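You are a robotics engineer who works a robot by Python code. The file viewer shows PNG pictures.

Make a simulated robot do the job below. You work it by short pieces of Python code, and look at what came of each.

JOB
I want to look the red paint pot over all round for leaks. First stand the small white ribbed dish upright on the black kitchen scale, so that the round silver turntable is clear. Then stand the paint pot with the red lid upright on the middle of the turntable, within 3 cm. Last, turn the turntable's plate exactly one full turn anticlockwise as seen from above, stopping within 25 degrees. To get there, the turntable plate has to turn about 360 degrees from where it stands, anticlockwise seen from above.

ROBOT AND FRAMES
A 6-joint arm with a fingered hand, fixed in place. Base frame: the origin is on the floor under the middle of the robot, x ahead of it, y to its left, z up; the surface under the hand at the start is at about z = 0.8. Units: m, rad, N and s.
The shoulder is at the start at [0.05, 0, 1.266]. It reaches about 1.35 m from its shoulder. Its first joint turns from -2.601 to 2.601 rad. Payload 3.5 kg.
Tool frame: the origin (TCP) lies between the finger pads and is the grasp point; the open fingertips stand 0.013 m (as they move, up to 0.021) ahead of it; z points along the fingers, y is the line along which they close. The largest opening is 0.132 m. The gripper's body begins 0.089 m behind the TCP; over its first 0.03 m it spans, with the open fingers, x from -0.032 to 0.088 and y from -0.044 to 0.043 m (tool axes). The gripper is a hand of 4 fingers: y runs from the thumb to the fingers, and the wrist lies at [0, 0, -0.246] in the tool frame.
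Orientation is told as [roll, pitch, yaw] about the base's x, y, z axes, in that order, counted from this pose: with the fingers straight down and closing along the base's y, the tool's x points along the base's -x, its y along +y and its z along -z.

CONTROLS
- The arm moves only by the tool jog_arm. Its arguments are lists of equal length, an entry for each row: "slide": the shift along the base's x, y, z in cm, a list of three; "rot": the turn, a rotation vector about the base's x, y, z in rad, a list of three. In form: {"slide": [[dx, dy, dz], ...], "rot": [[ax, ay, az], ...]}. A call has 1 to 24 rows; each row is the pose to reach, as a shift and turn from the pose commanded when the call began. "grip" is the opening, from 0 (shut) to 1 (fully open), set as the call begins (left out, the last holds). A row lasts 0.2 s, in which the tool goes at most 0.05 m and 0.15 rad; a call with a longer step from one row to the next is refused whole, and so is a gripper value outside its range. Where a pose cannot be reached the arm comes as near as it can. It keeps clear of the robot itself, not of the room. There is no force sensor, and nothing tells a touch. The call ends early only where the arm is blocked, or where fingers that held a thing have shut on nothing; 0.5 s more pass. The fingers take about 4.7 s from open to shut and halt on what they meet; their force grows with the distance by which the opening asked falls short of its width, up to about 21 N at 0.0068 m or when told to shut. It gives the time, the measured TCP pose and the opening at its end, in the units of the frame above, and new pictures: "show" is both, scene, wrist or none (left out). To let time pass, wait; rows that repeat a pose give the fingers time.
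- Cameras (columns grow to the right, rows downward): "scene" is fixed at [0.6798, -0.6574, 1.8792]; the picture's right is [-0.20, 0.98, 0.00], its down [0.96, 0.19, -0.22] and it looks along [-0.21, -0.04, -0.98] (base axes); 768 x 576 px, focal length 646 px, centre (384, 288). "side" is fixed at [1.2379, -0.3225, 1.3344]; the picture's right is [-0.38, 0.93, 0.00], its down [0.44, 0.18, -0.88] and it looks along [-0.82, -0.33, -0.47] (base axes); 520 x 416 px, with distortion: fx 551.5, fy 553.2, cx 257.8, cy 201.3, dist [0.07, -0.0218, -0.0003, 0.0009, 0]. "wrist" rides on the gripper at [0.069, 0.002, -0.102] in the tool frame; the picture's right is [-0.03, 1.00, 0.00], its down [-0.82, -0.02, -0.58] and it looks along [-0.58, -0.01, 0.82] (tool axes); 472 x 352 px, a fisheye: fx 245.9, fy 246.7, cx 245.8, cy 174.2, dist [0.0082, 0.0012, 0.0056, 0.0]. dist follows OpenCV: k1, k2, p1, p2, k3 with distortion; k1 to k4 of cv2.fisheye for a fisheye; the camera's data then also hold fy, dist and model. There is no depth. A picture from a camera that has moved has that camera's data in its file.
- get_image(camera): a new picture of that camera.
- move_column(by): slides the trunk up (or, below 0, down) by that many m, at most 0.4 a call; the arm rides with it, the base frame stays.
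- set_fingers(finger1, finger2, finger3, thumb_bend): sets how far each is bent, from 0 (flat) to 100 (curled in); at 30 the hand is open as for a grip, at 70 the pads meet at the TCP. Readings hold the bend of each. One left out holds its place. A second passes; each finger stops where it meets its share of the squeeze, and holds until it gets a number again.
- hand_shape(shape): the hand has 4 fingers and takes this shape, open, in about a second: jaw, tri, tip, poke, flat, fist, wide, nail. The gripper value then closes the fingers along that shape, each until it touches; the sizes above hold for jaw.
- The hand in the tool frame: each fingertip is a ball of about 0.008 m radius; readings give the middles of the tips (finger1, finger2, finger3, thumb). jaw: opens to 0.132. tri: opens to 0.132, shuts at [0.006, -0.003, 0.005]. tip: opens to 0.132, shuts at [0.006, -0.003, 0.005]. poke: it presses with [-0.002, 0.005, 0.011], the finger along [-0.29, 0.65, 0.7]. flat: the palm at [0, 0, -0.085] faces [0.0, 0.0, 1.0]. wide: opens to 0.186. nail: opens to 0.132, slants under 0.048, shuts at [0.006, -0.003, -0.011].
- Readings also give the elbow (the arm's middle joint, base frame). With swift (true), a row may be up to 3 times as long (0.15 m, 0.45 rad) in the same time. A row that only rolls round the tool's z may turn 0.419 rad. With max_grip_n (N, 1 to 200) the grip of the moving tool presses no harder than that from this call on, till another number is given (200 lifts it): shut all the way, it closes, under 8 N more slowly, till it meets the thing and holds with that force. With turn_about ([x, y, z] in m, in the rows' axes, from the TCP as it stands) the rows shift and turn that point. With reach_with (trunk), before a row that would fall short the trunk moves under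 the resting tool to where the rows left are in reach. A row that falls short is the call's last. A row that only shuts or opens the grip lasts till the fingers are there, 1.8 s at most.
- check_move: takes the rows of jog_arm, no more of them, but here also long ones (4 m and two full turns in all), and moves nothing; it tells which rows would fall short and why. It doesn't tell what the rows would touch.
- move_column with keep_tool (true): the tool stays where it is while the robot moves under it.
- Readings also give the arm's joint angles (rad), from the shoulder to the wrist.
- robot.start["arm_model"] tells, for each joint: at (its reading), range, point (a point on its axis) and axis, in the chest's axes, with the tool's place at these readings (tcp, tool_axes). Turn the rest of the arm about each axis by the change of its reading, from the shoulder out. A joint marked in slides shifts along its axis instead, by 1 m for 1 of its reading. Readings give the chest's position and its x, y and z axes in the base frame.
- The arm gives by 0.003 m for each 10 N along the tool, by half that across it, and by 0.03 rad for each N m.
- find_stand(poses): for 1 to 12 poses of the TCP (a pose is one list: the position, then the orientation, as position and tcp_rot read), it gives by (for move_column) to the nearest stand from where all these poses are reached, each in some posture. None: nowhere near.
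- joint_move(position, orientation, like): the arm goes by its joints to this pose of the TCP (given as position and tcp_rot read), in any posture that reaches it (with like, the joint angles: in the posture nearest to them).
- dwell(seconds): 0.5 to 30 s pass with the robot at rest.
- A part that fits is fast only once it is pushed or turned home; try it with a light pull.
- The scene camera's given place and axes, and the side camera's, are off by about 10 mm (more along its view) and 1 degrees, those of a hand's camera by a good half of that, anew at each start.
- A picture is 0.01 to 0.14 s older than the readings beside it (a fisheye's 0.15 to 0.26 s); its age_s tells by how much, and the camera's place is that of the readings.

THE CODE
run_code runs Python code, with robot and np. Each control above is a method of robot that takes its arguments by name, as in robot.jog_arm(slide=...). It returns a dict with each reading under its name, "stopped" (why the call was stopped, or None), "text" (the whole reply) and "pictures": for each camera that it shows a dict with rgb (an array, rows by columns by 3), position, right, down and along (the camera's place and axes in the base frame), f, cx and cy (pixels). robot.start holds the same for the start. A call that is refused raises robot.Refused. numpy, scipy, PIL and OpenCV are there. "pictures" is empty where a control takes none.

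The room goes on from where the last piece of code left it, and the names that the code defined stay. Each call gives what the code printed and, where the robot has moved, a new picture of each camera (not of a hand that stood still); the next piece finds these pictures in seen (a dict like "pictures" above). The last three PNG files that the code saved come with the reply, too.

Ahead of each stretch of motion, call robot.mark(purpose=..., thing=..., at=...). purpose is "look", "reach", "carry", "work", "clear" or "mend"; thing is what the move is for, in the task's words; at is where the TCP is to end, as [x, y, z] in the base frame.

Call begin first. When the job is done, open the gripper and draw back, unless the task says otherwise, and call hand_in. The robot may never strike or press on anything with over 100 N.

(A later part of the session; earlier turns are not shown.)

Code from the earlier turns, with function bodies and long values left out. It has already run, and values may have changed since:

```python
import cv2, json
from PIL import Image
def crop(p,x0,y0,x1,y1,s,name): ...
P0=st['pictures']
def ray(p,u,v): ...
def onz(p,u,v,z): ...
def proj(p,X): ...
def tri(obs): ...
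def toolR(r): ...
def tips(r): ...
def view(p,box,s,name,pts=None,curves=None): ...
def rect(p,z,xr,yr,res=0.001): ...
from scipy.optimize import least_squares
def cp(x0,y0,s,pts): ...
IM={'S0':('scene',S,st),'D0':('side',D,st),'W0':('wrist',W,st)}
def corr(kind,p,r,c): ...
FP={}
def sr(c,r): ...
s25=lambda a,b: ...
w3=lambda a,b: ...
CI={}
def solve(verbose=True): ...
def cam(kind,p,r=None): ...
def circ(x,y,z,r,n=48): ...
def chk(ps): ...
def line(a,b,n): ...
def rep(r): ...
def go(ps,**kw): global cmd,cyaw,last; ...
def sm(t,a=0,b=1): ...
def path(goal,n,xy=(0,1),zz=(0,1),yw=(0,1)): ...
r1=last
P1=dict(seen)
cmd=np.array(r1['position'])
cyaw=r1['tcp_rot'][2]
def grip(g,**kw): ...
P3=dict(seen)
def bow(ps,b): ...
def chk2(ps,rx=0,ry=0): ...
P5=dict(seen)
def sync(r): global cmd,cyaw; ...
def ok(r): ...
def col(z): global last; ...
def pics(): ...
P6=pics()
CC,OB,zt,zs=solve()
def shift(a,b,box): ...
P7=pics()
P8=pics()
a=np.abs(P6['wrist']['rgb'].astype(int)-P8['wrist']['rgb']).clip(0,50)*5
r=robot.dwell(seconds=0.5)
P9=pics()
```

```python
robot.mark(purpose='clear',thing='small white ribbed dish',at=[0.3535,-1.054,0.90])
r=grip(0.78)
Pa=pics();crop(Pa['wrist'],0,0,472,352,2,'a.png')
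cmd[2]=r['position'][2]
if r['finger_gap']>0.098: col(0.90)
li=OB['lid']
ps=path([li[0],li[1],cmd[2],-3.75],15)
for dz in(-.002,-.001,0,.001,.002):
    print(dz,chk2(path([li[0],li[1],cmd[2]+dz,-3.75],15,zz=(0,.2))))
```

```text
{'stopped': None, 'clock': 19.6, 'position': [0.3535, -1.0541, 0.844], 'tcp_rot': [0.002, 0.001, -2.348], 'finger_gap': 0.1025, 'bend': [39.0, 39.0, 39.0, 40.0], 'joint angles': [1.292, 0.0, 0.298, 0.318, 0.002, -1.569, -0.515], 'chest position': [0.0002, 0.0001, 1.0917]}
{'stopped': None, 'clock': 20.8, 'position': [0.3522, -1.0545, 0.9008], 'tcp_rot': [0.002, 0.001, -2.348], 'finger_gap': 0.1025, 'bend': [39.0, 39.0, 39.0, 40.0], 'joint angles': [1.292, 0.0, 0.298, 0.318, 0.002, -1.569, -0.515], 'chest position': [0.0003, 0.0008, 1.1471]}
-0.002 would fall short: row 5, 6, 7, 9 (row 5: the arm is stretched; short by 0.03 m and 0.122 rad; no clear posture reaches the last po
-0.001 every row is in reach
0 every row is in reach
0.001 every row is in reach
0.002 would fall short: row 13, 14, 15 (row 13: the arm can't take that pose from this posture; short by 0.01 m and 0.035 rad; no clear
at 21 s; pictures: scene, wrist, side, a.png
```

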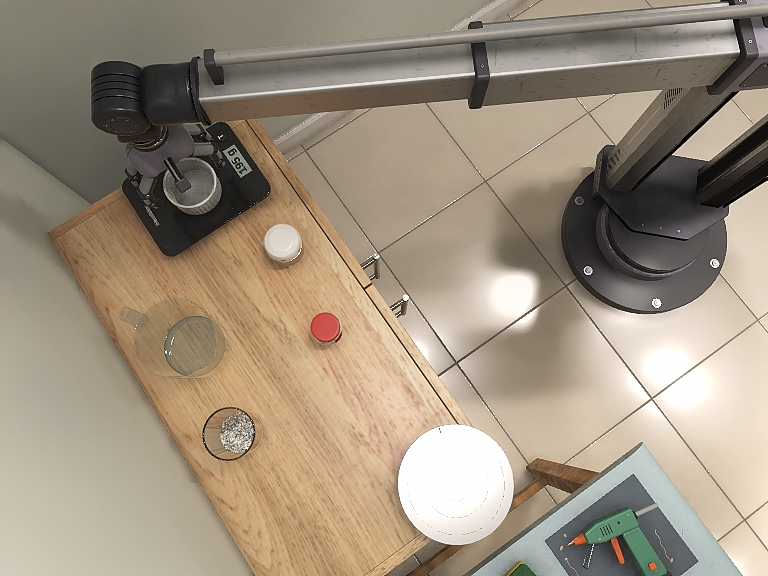

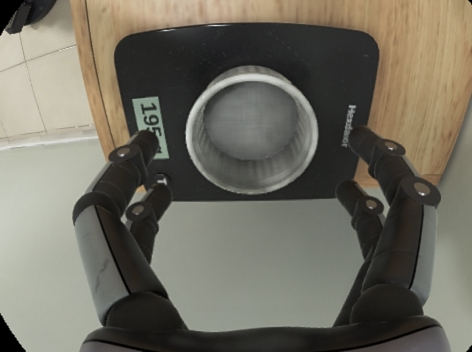

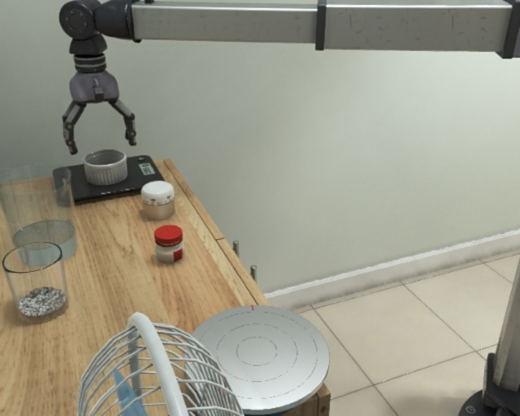

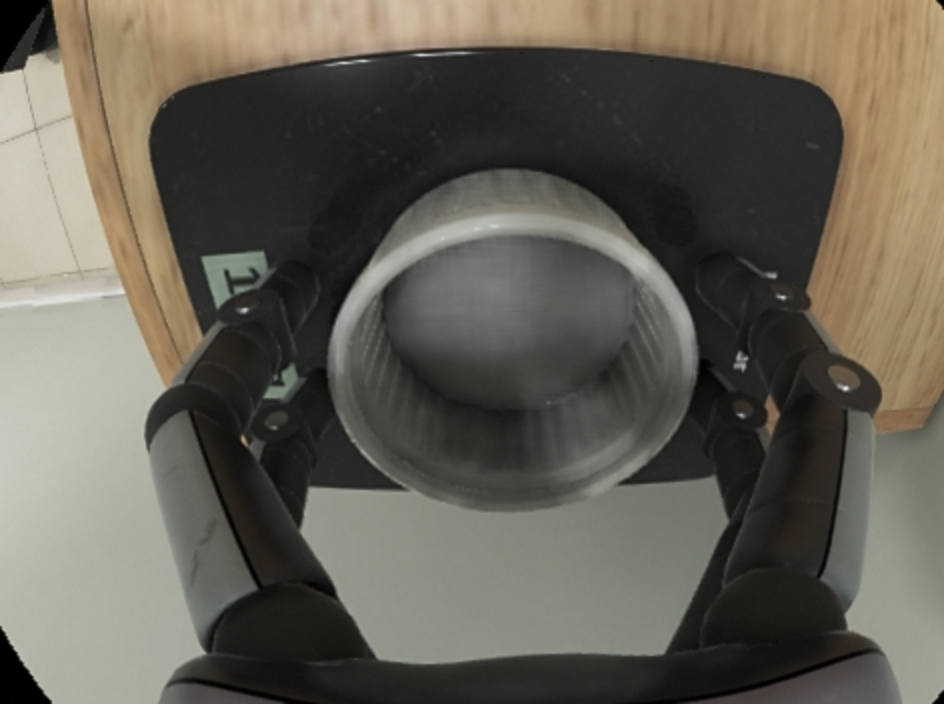

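```python
cmd[:2]=[0.3530,-1.0540];cmd[2]=0.9005
robot.mark(purpose='reach',thing='paint pot with the red lid',at=[0.550,-0.7812,0.825])
r=go(path([0.550,-0.7812,cmd[2],-3.75],15),grip=0.57)
Pb=pics();rb=r
Wb=cam('wrist',Pb['wrist'],rb);li=OB['lid']
view(Wb,(170,40,340,190),6,'a.png',curves=[circ(*li)])
```

```text
{'stopped': None, 'clock': 24.4, 'position': [0.5502, -0.7789, 0.9004], 'tcp_rot': [0.001, -0.001, 2.535], 'finger_gap': 0.0762, 'bend': [48.0, 47.0, 47.0, 48.0], 'joint angles': [1.002, 0.0, 0.215, 0.232, 0.0, -1.571, 1.175], 'chest position': [0.0004, 0.0009, 1.1469]}
at 24 s; pictures: scene, wrist, side, a.png
```

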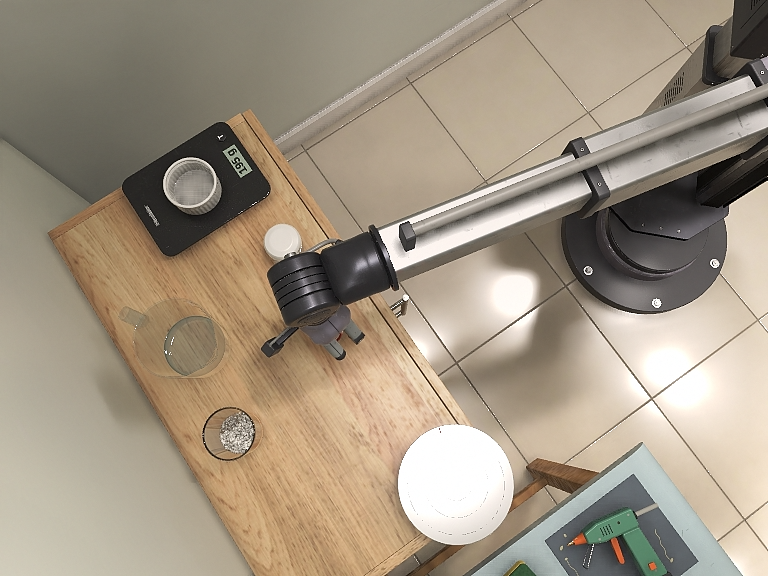

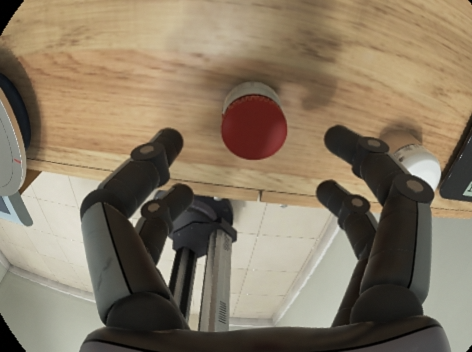

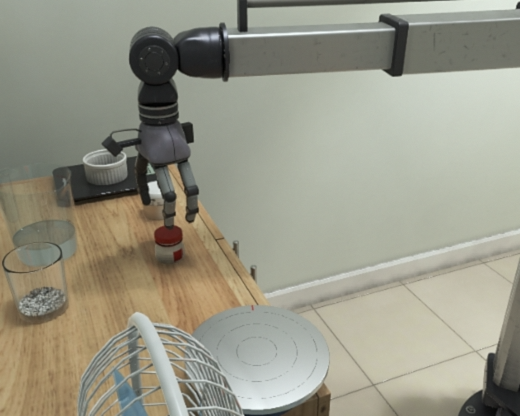

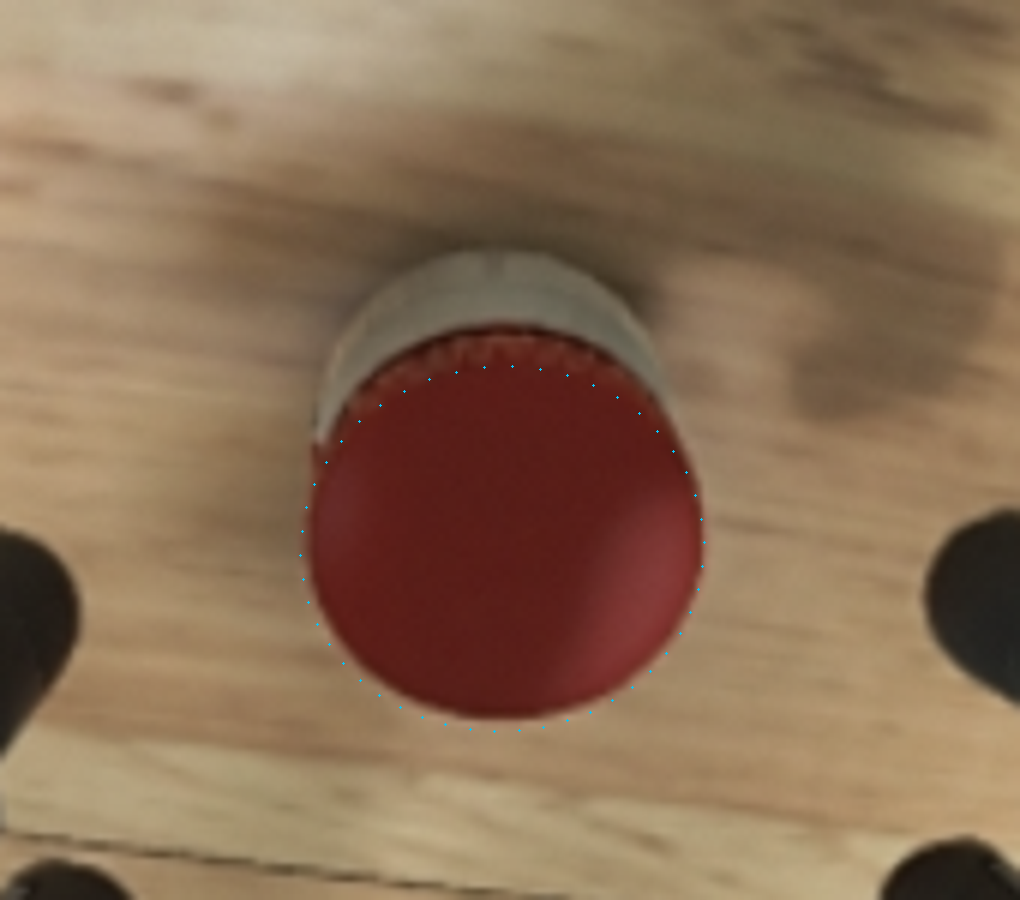

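```python
IM['Wb']=('wrist',Pb['wrist'],rb)
CI['lid'][1].append(('Wb',cp(170,40,6,[(505,358),(620,393),(688,470),(703,540),(675,632),(600,698),(505,719),(410,698),(335,628),(308,540),(325,465),(395,392)])))
FP['gap'][1].append(('Wb',(260,189.5)))
CC,OB,zt,zs=solve()
col(0.825)
r=grip(0.0,max_grip_n=10);print(r['fingertips'])
```

```text
cost 32.89447472277703 252 max 2.6083052044069754
{'scene': array([-0.001 ,  0.0011,  0.0095, -0.0008, -0.0187, -0.015 ]), 'side': array([-0.004 , -0.0101,  0.0025, -0.0023,  0.0014,  0.0063]), 'wrist': array([ 0.0073, -0.0055, -0.0065, -0.0053,  0.0035, -0.0041])}
zt,zs [0.7983 0.8188] [0.0015 0.0013]
plate [ 0.7527 -0.5348  0.849   0.0893] [0.0005 0.0006 0.0009 0.0003]
dish [ 0.7528 -0.5347  0.8954  0.0424] [0.0004 0.0005 0.0008 0.0002]
lid [ 0.5492 -0.7828  0.8503  0.0236] [0.0005 0.0004 0.001  0.0002]
{'stopped': None, 'clock': 25.8, 'position': [0.5481, -0.7793, 0.8242], 'tcp_rot': [0.001, -0.001, 2.535], 'finger_gap': 0.0762, 'bend': [48.0, 47.0, 47.0, 48.0], 'joint angles': [1.002, 0.0, 0.215, 0.232, 0.0, -1.571, 1.175], 'chest position': [-0.0009, 0.0004, 1.0701]}
{'stopped': None, 'clock': 28.2, 'position': [0.5482, -0.7794, 0.8241], 'tcp_rot': [0.001, -0.001, 2.535], 'finger_gap': 0.0307, 'bend': [60.0, 61.0, 62.0, 61.0], 'joint angles': [1.002, 0.0, 0.215, 0.232, 0.0, -1.571, 1.175], 'chest position': [-0.0009, 0.0002, 1.0701]}
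[[0.0181, 0.0249, 0.0048], [-0.0175, 0.0224, 0.0046], [-0.0181, -0.0218, 0.0045], [0.0197, -0.0241, 0.0046]]
at 28 s; pictures: scene, wrist, side
```

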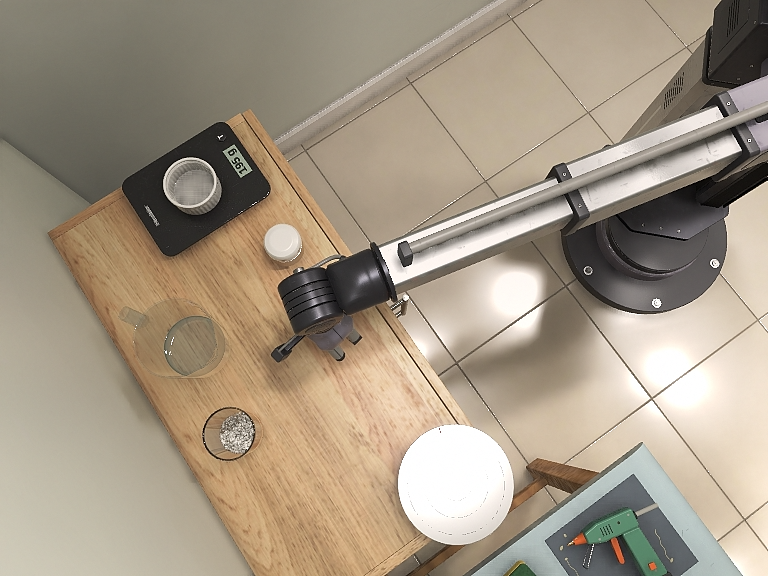

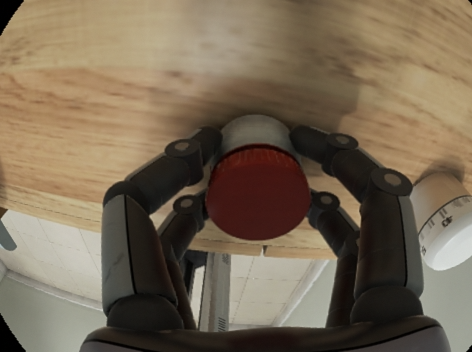

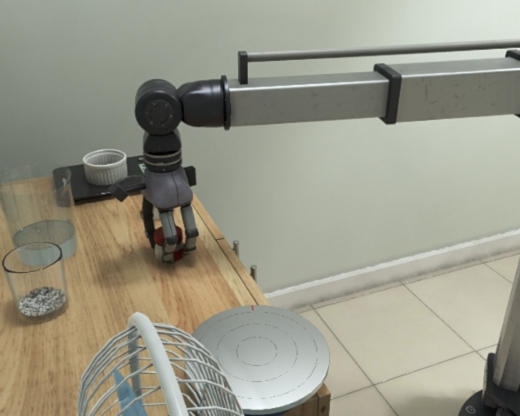

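```python
Pc=dict(seen);rc=last
pl=OB['plate']
robot.mark(purpose='carry',thing='paint pot with the red lid',at=[float(pl[0]),float(pl[1]),0.874])
cmd[2]=0.8241
r=col(0.90)
cmd[:2]=(np.array(r['position'][:2])*2+np.array([0.5492,-0.7792]))/3
res={}
for dz in(-.002,-.001,0,.001,.002):
    res[dz]=chk2(path([pl[0],pl[1],cmd[2]+dz,-5.0],14,zz=(0,.2)));print(dz,res[dz])
good=[d for d in res if res[d].startswith('every')]
if good and r['finger_gap']>0.025:
    r=go(path([pl[0],pl[1],cmd[2]+float(np.mean(good)),-5.0],14,zz=(0,.2)))
    Pd=pics();rd=r
    view(cam('wrist',Pd['wrist'],rd),(100,0,420,280),3.5,'a.png',curves=[circ(*pl,n=90)])
```

```text
{'stopped': None, 'clock': 29.4, 'position': [0.5491, -0.7797, 0.9015], 'tcp_rot': [0.001, -0.001, 2.535], 'finger_gap': 0.032, 'bend': [60.0, 61.0, 62.0, 60.0], 'joint angles': [1.002, 0.0, 0.215, 0.232, 0.0, -1.571, 1.175], 'chest position': [0.0005, 0.0004, 1.147]}
-0.002 would fall short: row 5, 6, 7, 9 (row 5: the arm can't take that pose from this posture; short by 0.032 m and 0.122 rad; no clear 
-0.001 every row is in reach
0 every row is in reach
0.001 every row is in reach
0.002 would fall short: row 14 (row 14: the arm can't take that pose from this posture; short by 0.005 m and 0.017 rad; no clear posture
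{'stopped': None, 'clock': 32.9, 'position': [0.754, -0.5351, 0.9024], 'tcp_rot': [0.003, -0.005, 1.284], 'finger_gap': 0.032, 'bend': [60.0, 61.0, 62.0, 60.0], 'joint angles': [0.651, 0.0, 0.194, 0.211, 0.003, -1.574, 2.777], 'chest position': [0.0006, 0.0002, 1.1467]}
at 33 s; pictures: scene, wrist, side, a.png
```

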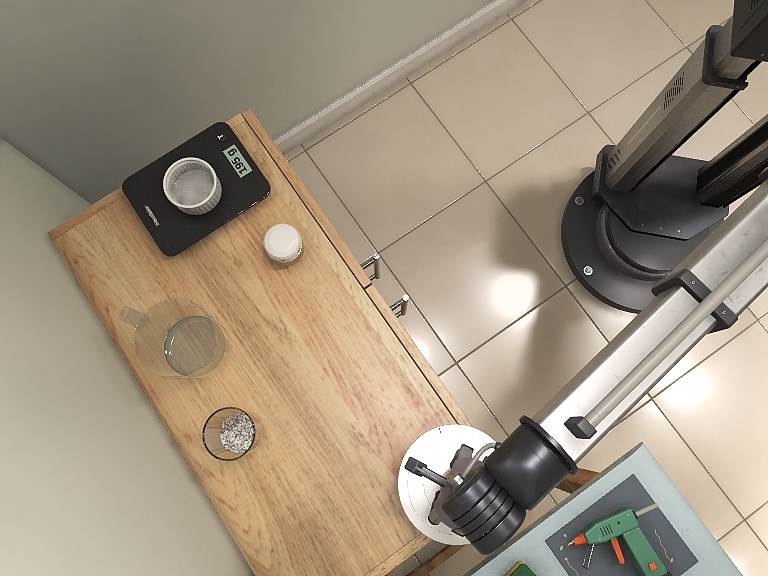

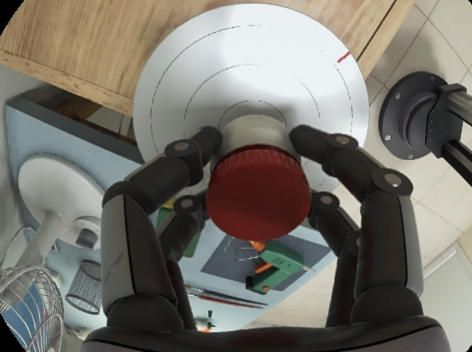

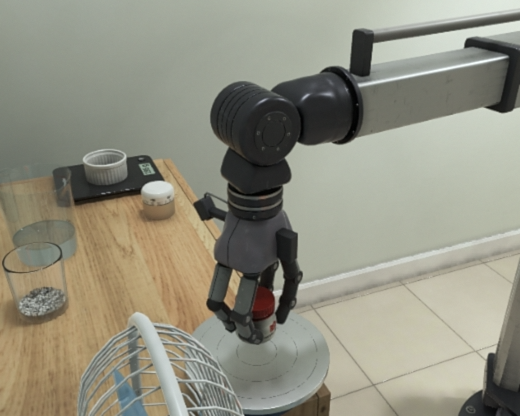

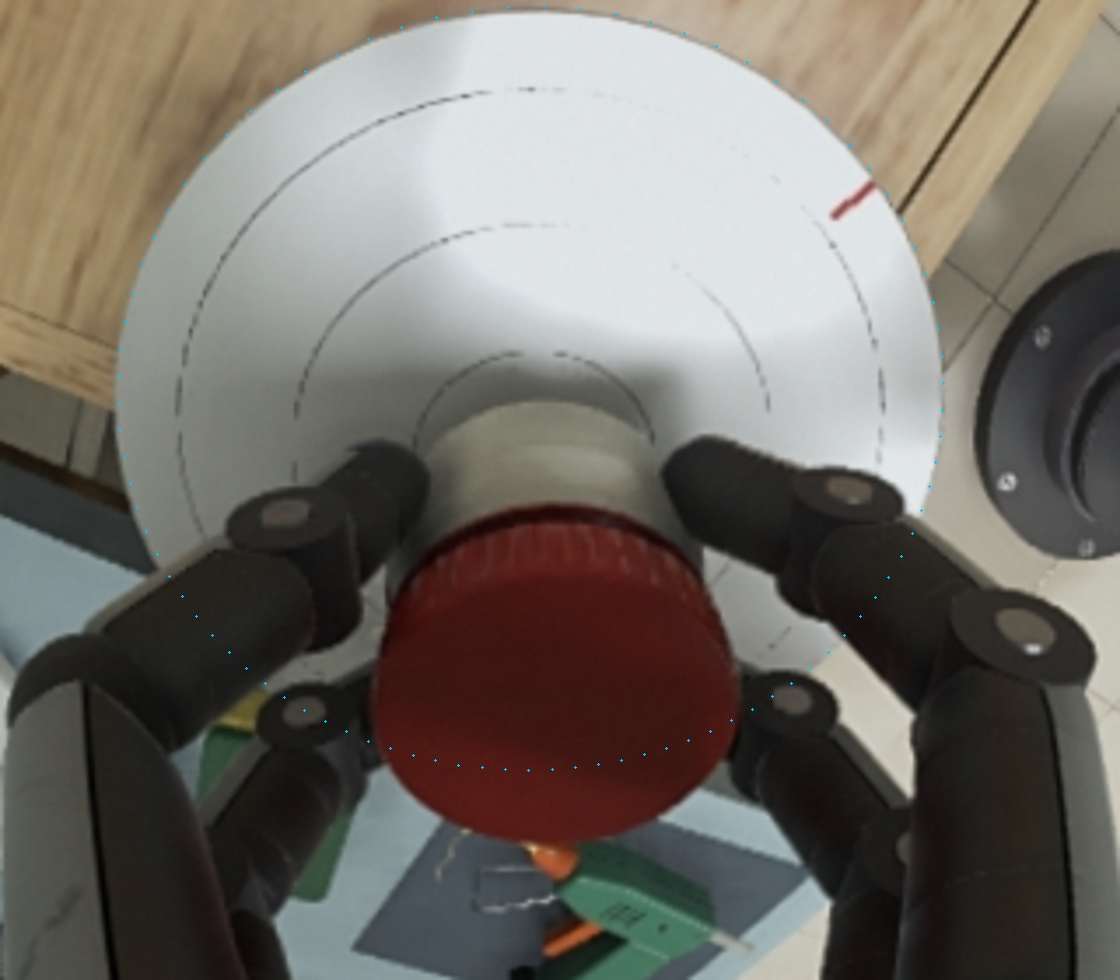

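```python
IM['Wd']=('wrist',Pd['wrist'],rd)
CI['plate'][1].append(('Wd',cp(100,0,3.5,[(530,10),(650,25),(775,82),(875,182),(925,275),(942,385),(925,505),(405,28),(280,92),(185,188),(132,295),(117,400),(128,490),(150,560),(820,665)])))
CC,OB,zt,zs=solve();pl=OB['plate']
cmd[2]=0.9008
r=col(0.8738)
Pe=pics()
robot.mark(purpose='clear',thing='paint pot with the red lid',at=[float(pl[0]),float(pl[1]),0.874])
r=grip(0.88)
Pf=pics();rf=r
view(cam('wrist',Pf['wrist'],rf),(80,0,420,280),3.3,'a.png',curves=[circ(*pl,n=90),circ(pl[0],pl[1],pl[2]+.052,.0236)])
view(cam('side',Pf['side']),(170,250,350,416),6,'b.png',tips(rf))
```

```text
cost 36.733723727113684 267 max 2.806904713760472
{'scene': array([-0.0023,  0.0002,  0.0105,  0.0002, -0.0199, -0.0146]), 'side': array([-0.0041, -0.01  ,  0.0033, -0.0012,  0.0008,  0.0068]), 'wrist': array([ 0.0076, -0.0053, -0.0063, -0.0062,  0.0024, -0.0037])}
zt,zs [0.7976 0.8184] [0.0014 0.0013]
plate [ 0.7528 -0.5344  0.8493  0.0894] [0.0003 0.0003 0.0009 0.0002]
dish [ 0.7528 -0.5344  0.8955  0.0424] [0.0003 0.0004 0.0008 0.0002]
lid [ 0.5489 -0.7829  0.8497  0.0237] [0.0005 0.0004 0.0009 0.0002]
{'stopped': None, 'clock': 33.9, 'position': [0.7535, -0.5355, 0.8739], 'tcp_rot': [0.003, -0.005, 1.284], 'finger_gap': 0.032, 'bend': [60.0, 61.0, 62.0, 60.0], 'joint angles': [0.651, 0.0, 0.194, 0.211, 0.003, -1.574, 2.777], 'chest position': [0.0002, 0.0007, 1.1203]}
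{'stopped': None, 'clock': 36.3, 'position': [0.7535, -0.5355, 0.8739], 'tcp_rot': [0.003, -0.005, 1.284], 'finger_gap': 0.1155, 'bend': [35.0, 35.0, 35.0, 35.0], 'joint angles': [0.651, 0.0, 0.194, 0.211, 0.003, -1.574, 2.777], 'chest position': [0.0002, 0.0007, 1.1203]}
at 36 s; pictures: scene, wrist, side, a.png, b.png
```

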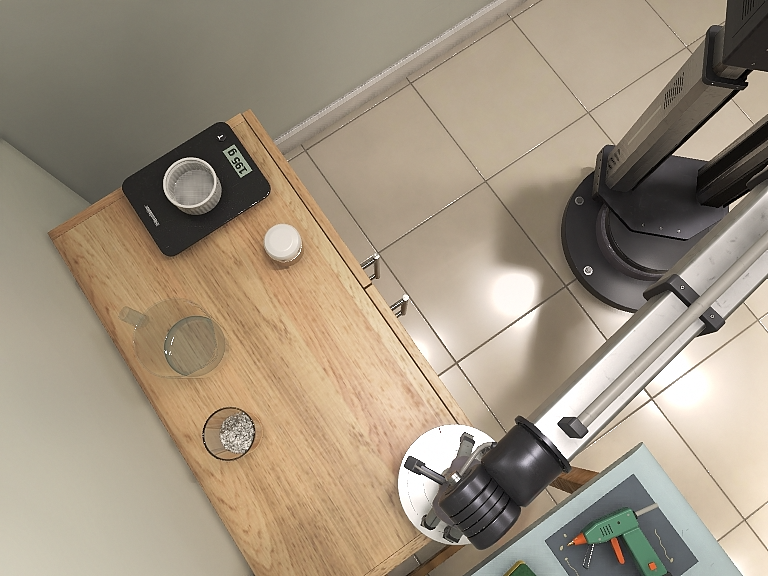

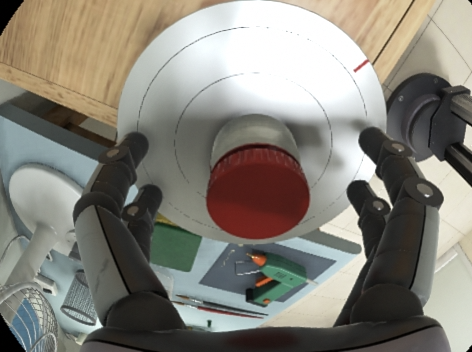

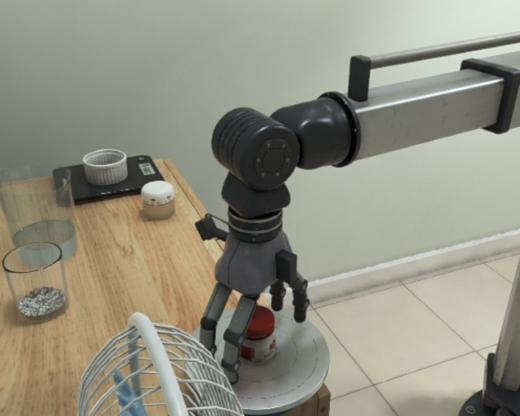

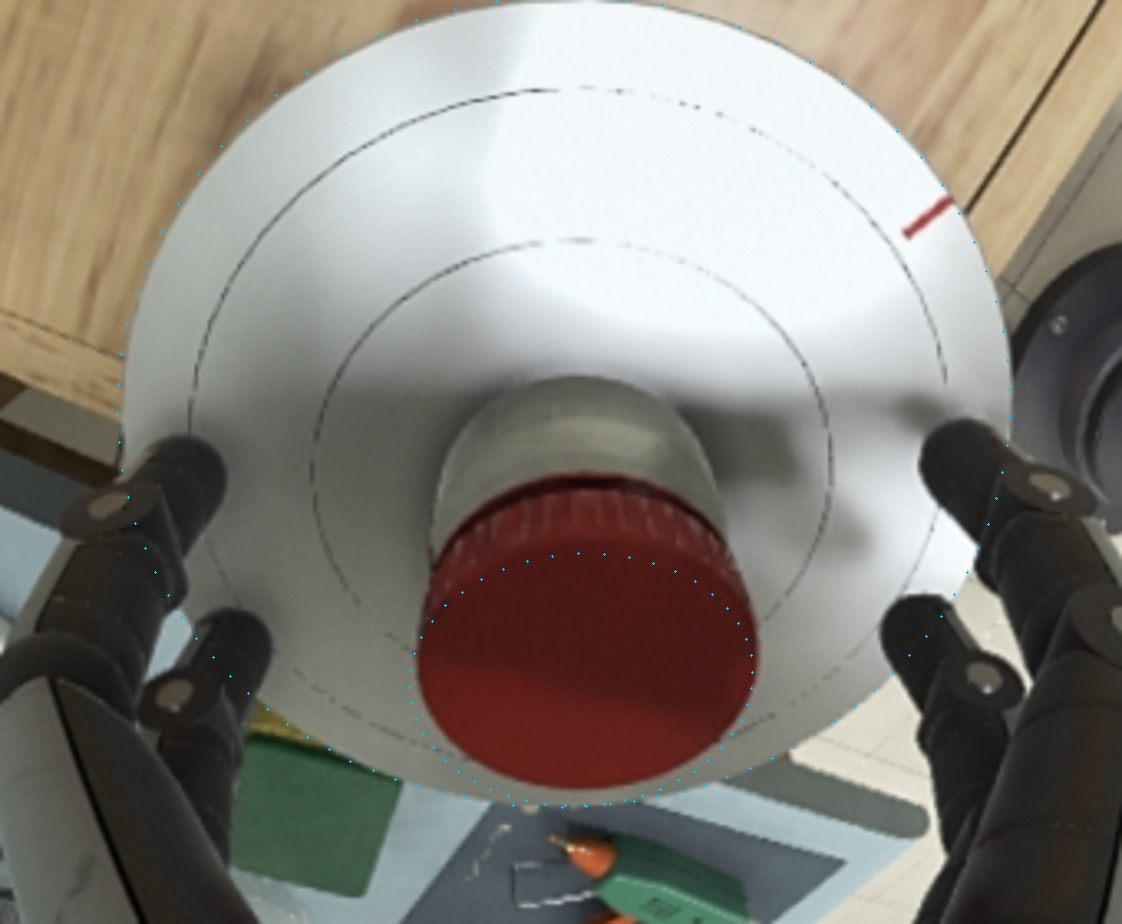

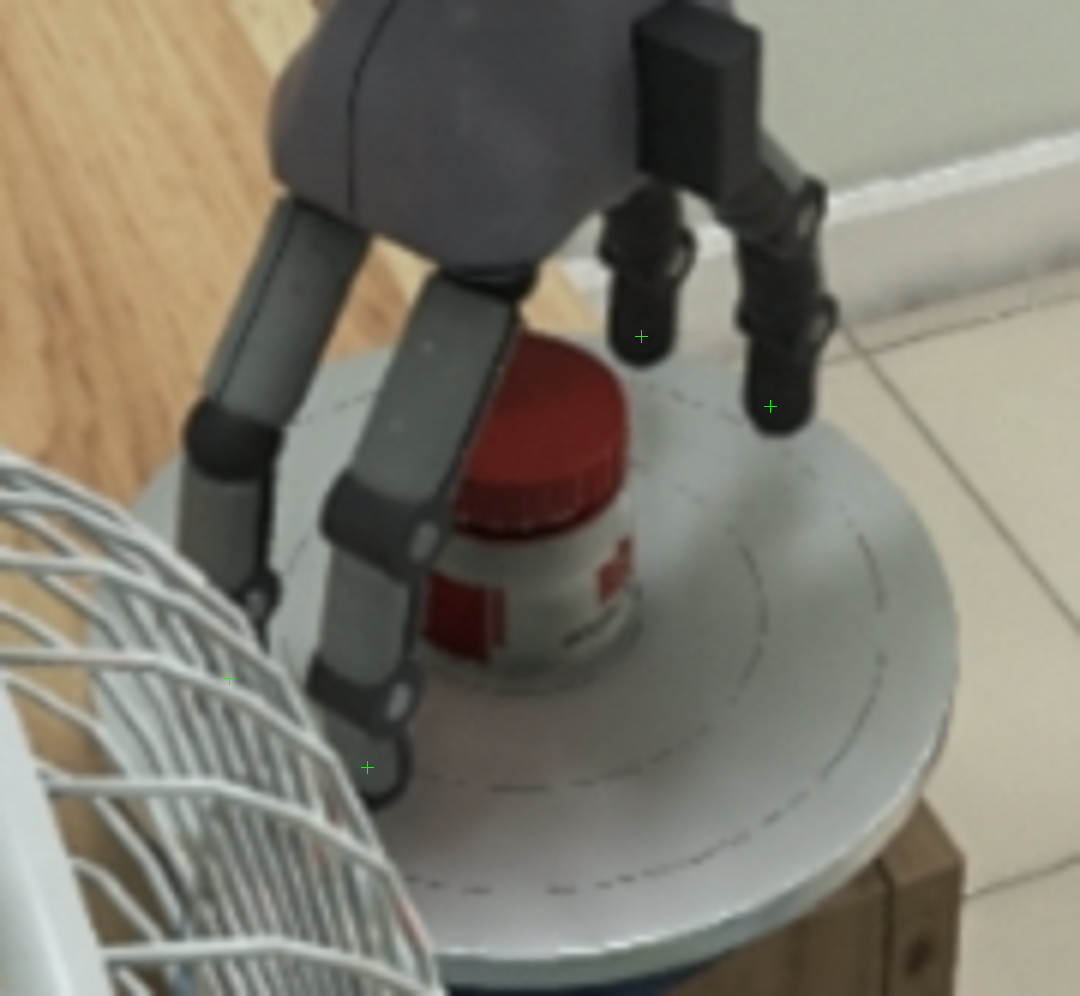

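```python
from scipy.ndimage import map_coordinates
def ringfit(p,r,rad0=0.0715):
    c=cam('wrist',p,r);g=cv2.cvtColor(p['rgb'],cv2.COLOR_RGB2GRAY).astype(float)
    ax=toolR(r)[:,0];a0=np.arctan2(ax[1],ax[0]);Q=[]
    for a in a0+np.radians(np.arange(-80,81,2.)):
        rr=np.arange(rad0-.006,rad0+.006,.0001);X=np.stack([pl[0]+rr*np.cos(a),pl[1]+rr*np.sin(a),rr*0+pl[2]],1)
        uv=proj(c,X);v=map_coordinates(g,[uv[:,1],uv[:,0]],order=3)
        d=(v[:-30]+v[30:])/2-v[15:-15];i=d.argmax()
        if d[i]>12 and v.min()>60: Q.append(X[i+15])
    Q=np.array(Q);s=least_squares(lambda x:np.hypot(Q[:,0]-x[0],Q[:,1]-x[1])-x[2],[pl[0],pl[1],rad0],loss='soft_l1',f_scale=.0002)
    return s.x,len(Q),(c['position'][2]-pl[2])/s.x[2]
def markang(kind,p,r=None):
    c=cam(kind,p,r);im=p['rgb'].astype(float);red=im[...,0]-(im[...,1]+im[...,2])/2-np.abs(im[...,1]-im[...,2])
    A=np.radians(np.arange(-180,180,.25));tot=0
    for rr in(.079,.081,.083,.085):
        uv=proj(c,np.stack([pl[0]+rr*np.cos(A),pl[1]+rr*np.sin(A),A*0+pl[2]],1));tot=tot+map_coordinates(red,[uv[:,1],uv[:,0]],order=1)/4
    i=tot.argmax();return round(float(np.degrees(A[i])),1),round(float(tot[i]),1)
print('start',markang('wrist',P1['wrist'],r1),markang('scene',P5['scene']),markang('side',P5['side']))
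print('now',markang('wrist',Pf['wrist'],rf),ringfit(Pf['wrist'],rf),ringfit(Pd['wrist'],rd))
robot.mark(purpose='reach',thing="turntable's plate",at=[float(pl[0]),float(pl[1]),0.8605])
r=col(0.8603);print(r['fingertips'])
Pg=pics();rg=r
print(ringfit(Pg['wrist'],rg))
view(cam('side',Pg['side']),(170,250,350,416),6,'b.png',tips(rg))
```

```text
start (-153.5, 35.6) (-153.2, 12.1) (-153.2, 28.2)
now (-154.0, 66.9) (array([ 0.752 , -0.5339,  0.0748]), 64, np.float64(1.7658678267803365)) (array([ 0.7532, -0.5339,  0.0753]), 55, np.float64(2.1280472538480537))
{'stopped': None, 'clock': 37.1, 'position': [0.7531, -0.5344, 0.8612], 'tcp_rot': [0.001, -0.005, 1.284], 'finger_gap': 0.1153, 'bend': [35.0, 35.0, 34.0, 35.0], 'joint angles': [0.651, 0.0, 0.194, 0.211, 0.005, -1.573, 2.777], 'chest position': [-0.0004, 0.0003, 1.1074]}
[[0.0183, 0.0666, 0.0052], [-0.0176, 0.0667, 0.0051], [-0.0178, -0.0669, 0.0047], [0.0178, -0.066, 0.0046]]
(array([ 0.7532, -0.534 ,  0.0752]), 62, np.float64(1.6019858254521957))
at 37 s; pictures: scene, wrist, side, b.png
```

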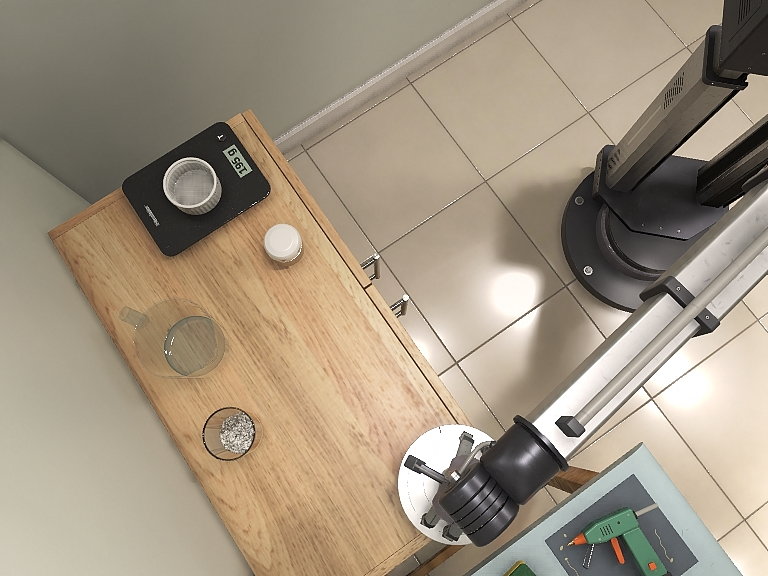

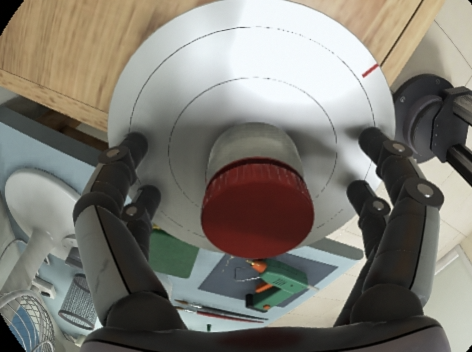

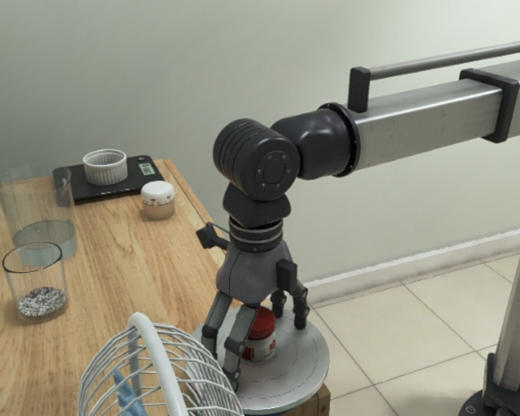

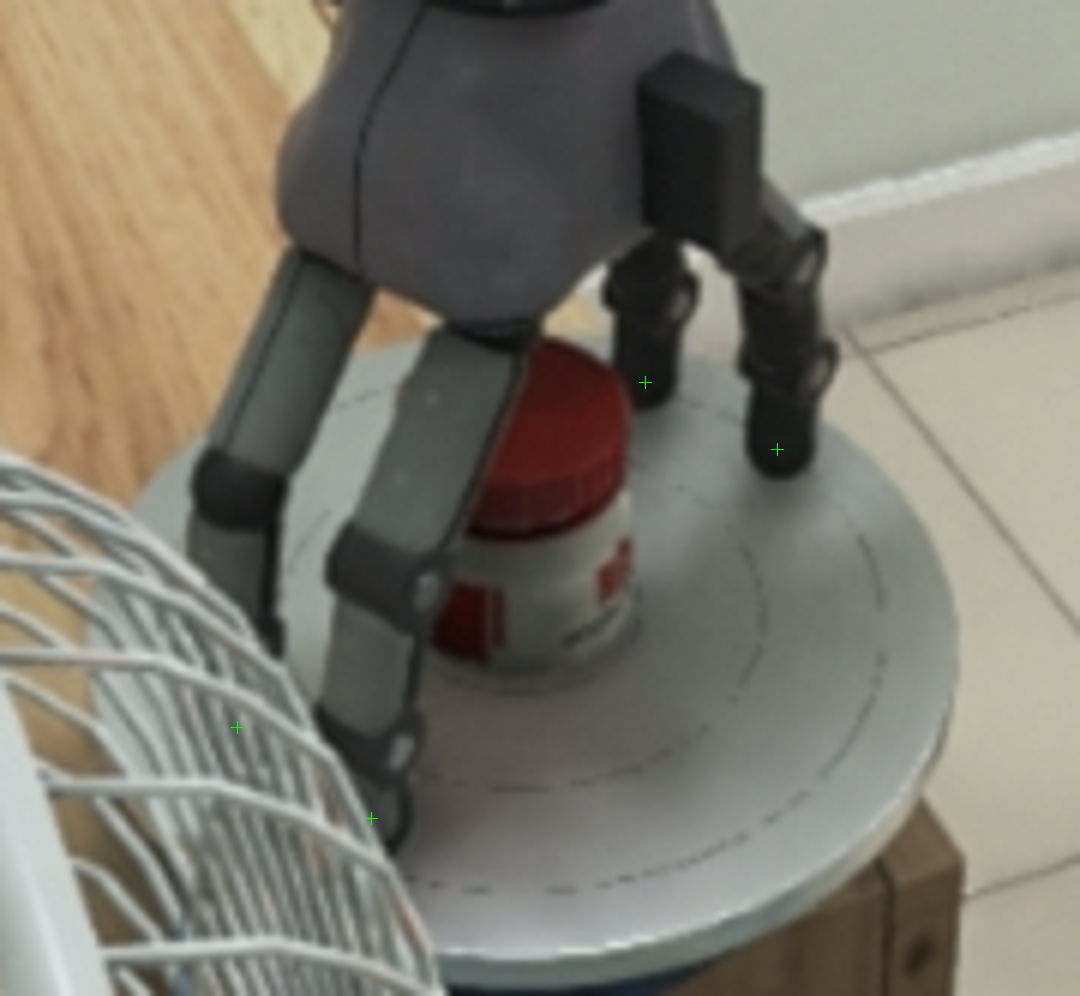

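```python
def roll(d,n,ramp=3):
    w=np.array([min(1,(i+.7)/ramp,(n-i-.3)/ramp) for i in range(n)]);s=np.cumsum(w)/w.sum()
    return np.array([[*cmd,cyaw+d*t] for t in s])
print(chk2(roll(5.6,24)))
robot.mark(purpose='work',thing="turntable's plate",at=[float(pl[0]),float(pl[1]),0.861])
r=go(roll(0.9,8,2))
Ph=pics();rh=r
print('expected',-153.5+np.degrees(.9),markang('wrist',Ph['wrist'],rh),ringfit(Ph['wrist'],rh,.075))
```

```text
every row is in reach
{'stopped': None, 'clock': 39.1, 'position': [0.7534, -0.5345, 0.8615], 'tcp_rot': [0.002, -0.002, 2.182], 'finger_gap': 0.1163, 'bend': [35.0, 35.0, 34.0, 35.0], 'joint angles': [0.649, 0.0, 0.195, 0.211, -0.002, -1.574, 1.88], 'chest position': [-0.0009, 0.0007, 1.1071]}
expected -101.9337984382259 (-102.8, 76.6) (array([ 0.7527, -0.5345,  0.0748]), 68, np.float64(1.6098898831763468))
at 39 s; pictures: scene, wrist, side
```

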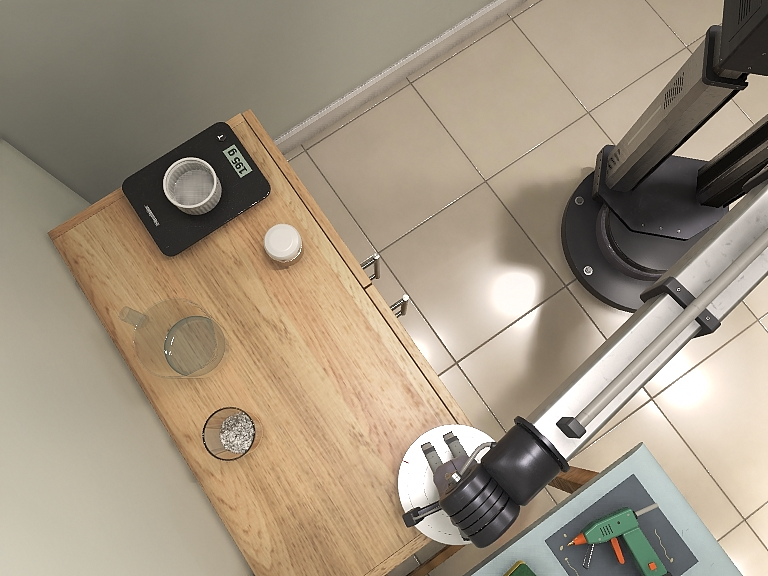

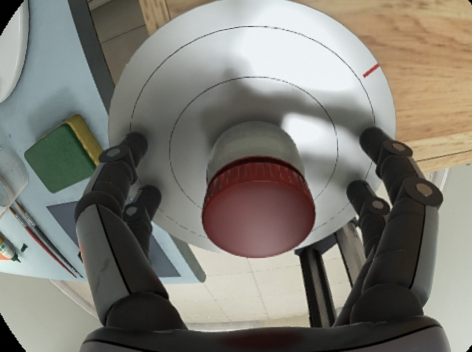

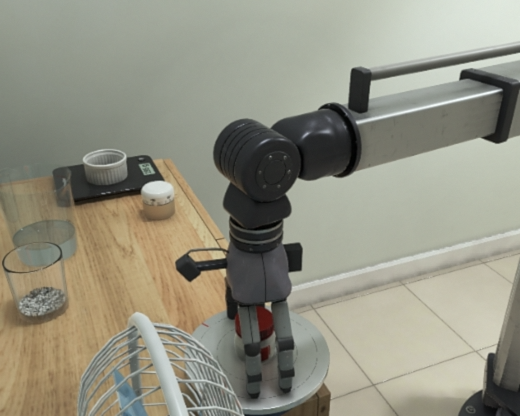

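```python
try:
    r=go(roll(4.65,24,3))
except robot.Refused as e:
    print('refused',e)
Pi=pics();ri=last
print('expected',-153.5+np.degrees(5.55),markang('wrist',Pi['wrist'],ri),ringfit(Pi['wrist'],ri,.075))
```

```text
{'stopped': None, 'clock': 44.3, 'position': [0.7536, -0.5341, 0.8614], 'tcp_rot': [0.002, 0.001, 0.55], 'finger_gap': 0.1158, 'bend': [35.0, 35.0, 35.0, 35.0], 'joint angles': [0.649, 0.0, 0.197, 0.209, 0.0, -1.578, -2.77], 'chest position': [-0.0008, 0.001, 1.1047]}
expected 164.49157629760685 (163.2, 66.2) (array([ 0.7528, -0.5332,  0.0751]), 67, np.float64(1.6077379883782301))
at 44 s; pictures: scene, wrist, side
```

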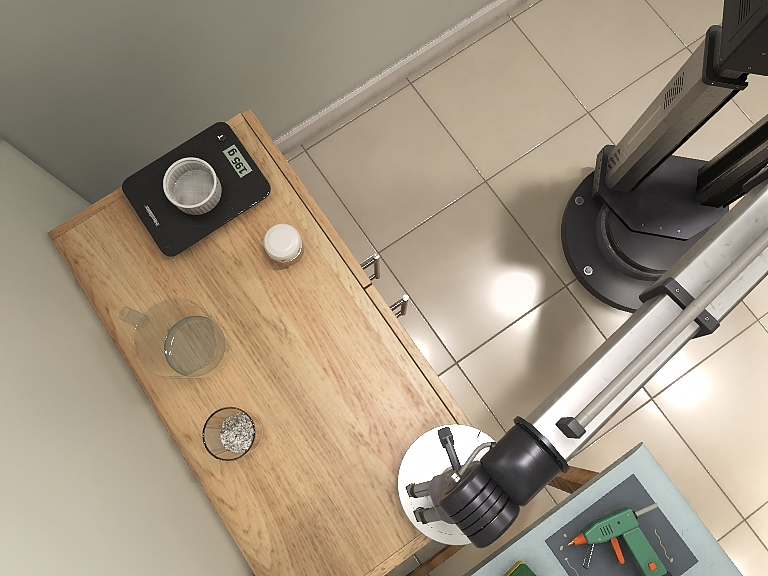

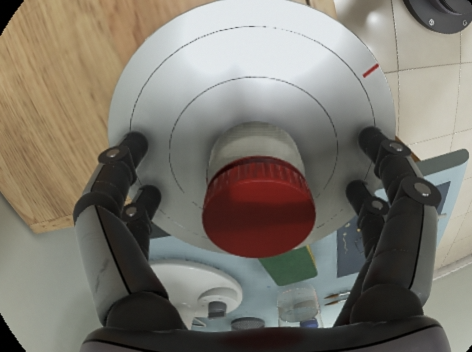

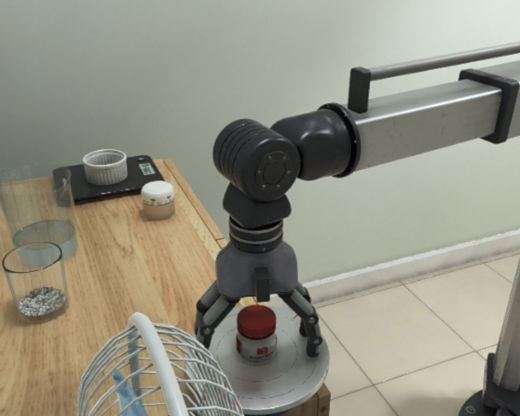

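```python
print(markang('scene',Pi['scene']))
robot.mark(purpose='reach',thing="turntable's plate",at=[float(pl[0]),float(pl[1]),0.861])
r=col(cmd[2]+0.011)
if r['position'][2]>0.866:
    r=go(roll(-0.76,5,2))
Pj=pics();rj=last
print(markang('wrist',Pj['wrist'],rj),markang('scene',Pj['scene']),ringfit(Pj['wrist'],rj,.075))
```

```text
(163.8, 21.1)
{'stopped': None, 'clock': 45.1, 'position': [0.7547, -0.5358, 0.8706], 'tcp_rot': [0.001, 0.003, 0.55], 'finger_gap': 0.114, 'bend': [35.0, 35.0, 35.0, 36.0], 'joint angles': [0.649, 0.0, 0.195, 0.209, -0.002, -1.573, -2.77], 'chest position': [0.0, 0.0002, 1.117]}
{'stopped': None, 'clock': 46.5, 'position': [0.7547, -0.5356, 0.8707], 'tcp_rot': [-0.002, 0.002, -0.213], 'finger_gap': 0.1153, 'bend': [35.0, 35.0, 35.0, 35.0], 'joint angles': [0.649, 0.0, 0.195, 0.208, -0.002, -1.573, -2.007], 'chest position': [0.0001, 0.0002, 1.1171]}
(163.0, 55.8) (164.0, 20.8) (array([ 0.7525, -0.5354,  0.0751]), 69, np.float64(1.7392787071343474))
at 47 s; pictures: scene, wrist, side
```

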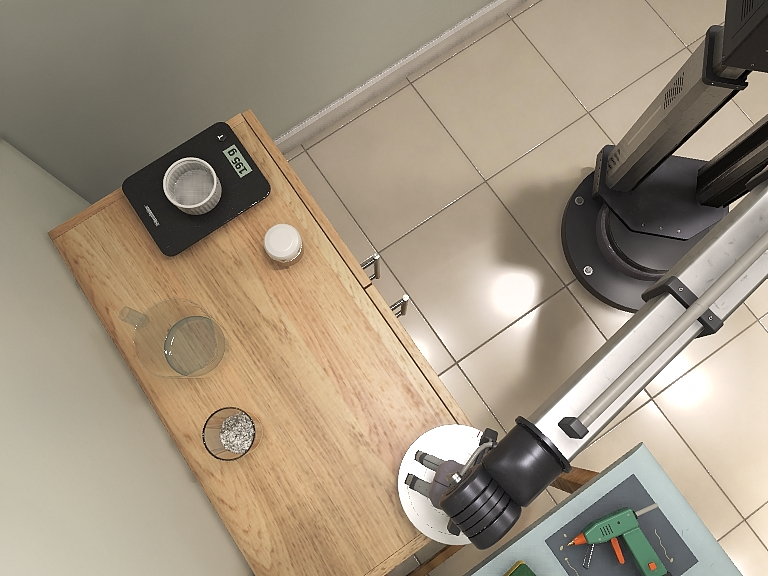

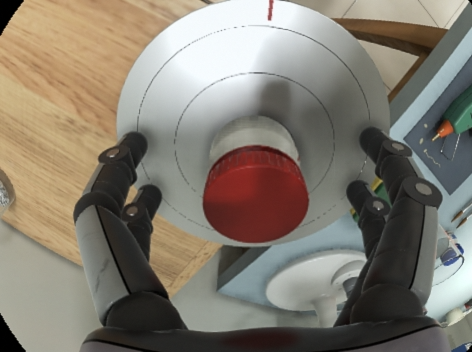

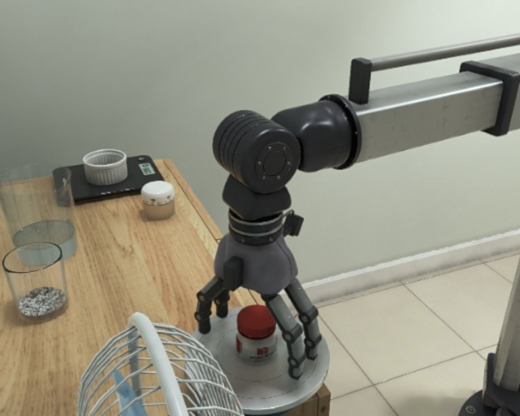

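```python
r=col(cmd[2]-0.011)
robot.mark(purpose='work',thing="turntable's plate",at=[float(pl[0]),float(pl[1]),0.861])
r=go(roll(np.radians(43.2),7,2))
Pk=pics();rk=last
print(markang('wrist',Pk['wrist'],rk),markang('scene',Pk['scene']),ringfit(Pk['wrist'],rk,.075))
```

```text
{'stopped': None, 'clock': 47.4, 'position': [0.7534, -0.5351, 0.8618], 'tcp_rot': [0.0, 0.0, -0.209], 'finger_gap': 0.1153, 'bend': [34.0, 35.0, 34.0, 35.0], 'joint angles': [0.651, 0.0, 0.195, 0.208, 0.0, -1.571, -2.012], 'chest position': [-0.0004, 0.0001, 1.1067]}
{'stopped': None, 'clock': 49.2, 'position': [0.7535, -0.535, 0.862], 'tcp_rot': [0.002, 0.002, 0.546], 'finger_gap': 0.1158, 'bend': [35.0, 35.0, 35.0, 35.0], 'joint angles': [0.649, 0.0, 0.197, 0.209, 0.0, -1.574, -2.766], 'chest position': [-0.0005, 0.0003, 1.1066]}
(36.2, 64.9) (-52.5, 4.9) (array([ 0.7532, -0.5353,  0.0748]), 68, np.float64(1.6067844480772844))
at 49 s; pictures: scene, wrist, side
```

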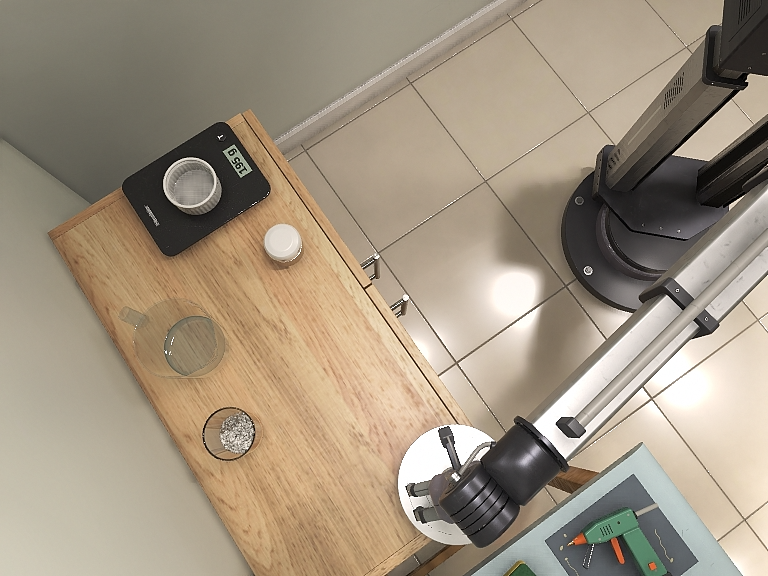

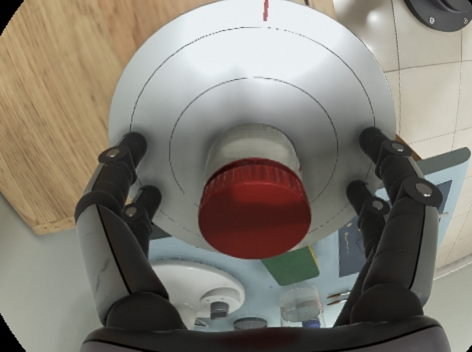

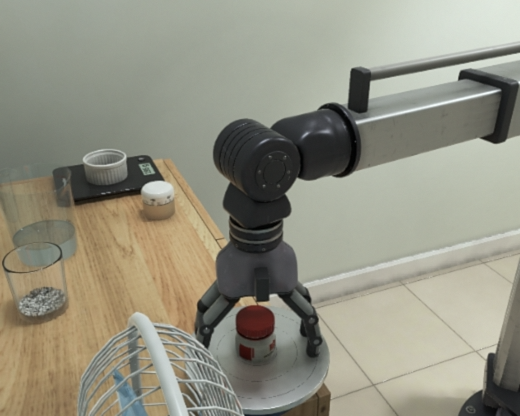

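```python
m=onz(cam('wrist',Pk['wrist'],rk),266,10,pl[2]);a=np.degrees(np.arctan2(m[1]-pl[1],m[0]-pl[0]));print('mark',a)
if abs(a+153.5)<5:
    robot.mark(purpose='clear',thing="turntable's plate",at=[float(pl[0]),float(pl[1]),1.02])
    r=col(1.02)
    r=robot.dwell(seconds=0.5)
    Pl=pics();rl=r
    print(markang('wrist',Pl['wrist'],rl),markang('scene',Pl['scene']),markang('side',Pl['side']))
    view(cam('wrist',Pl['wrist'],rl),(160,0,340,170),6,'a.png',curves=[circ(*pl,n=90),circ(pl[0],pl[1],pl[2]+.052,.0236)])
    Image.fromarray(np.hstack([P0['side']['rgb'],Pl['side']['rgb']])).resize((1560,624),Image.BICUBIC).save('b.png')
```

```text
mark -152.37391718468203
{'stopped': None, 'clock': 51.6, 'position': [0.7524, -0.5344, 1.0198], 'tcp_rot': [0.002, 0.001, 0.546], 'finger_gap': 0.1157, 'bend': [35.0, 35.0, 35.0, 35.0], 'joint angles': [0.649, 0.0, 0.195, 0.208, 0.002, -1.573, -2.766], 'chest position': [-0.0001, -0.0001, 1.2669]}
(-153.8, 21.0) (-152.8, 10.6) (-155.0, 98.5)
at 52 s; pictures: scene, wrist, side, a.png, b.png
```

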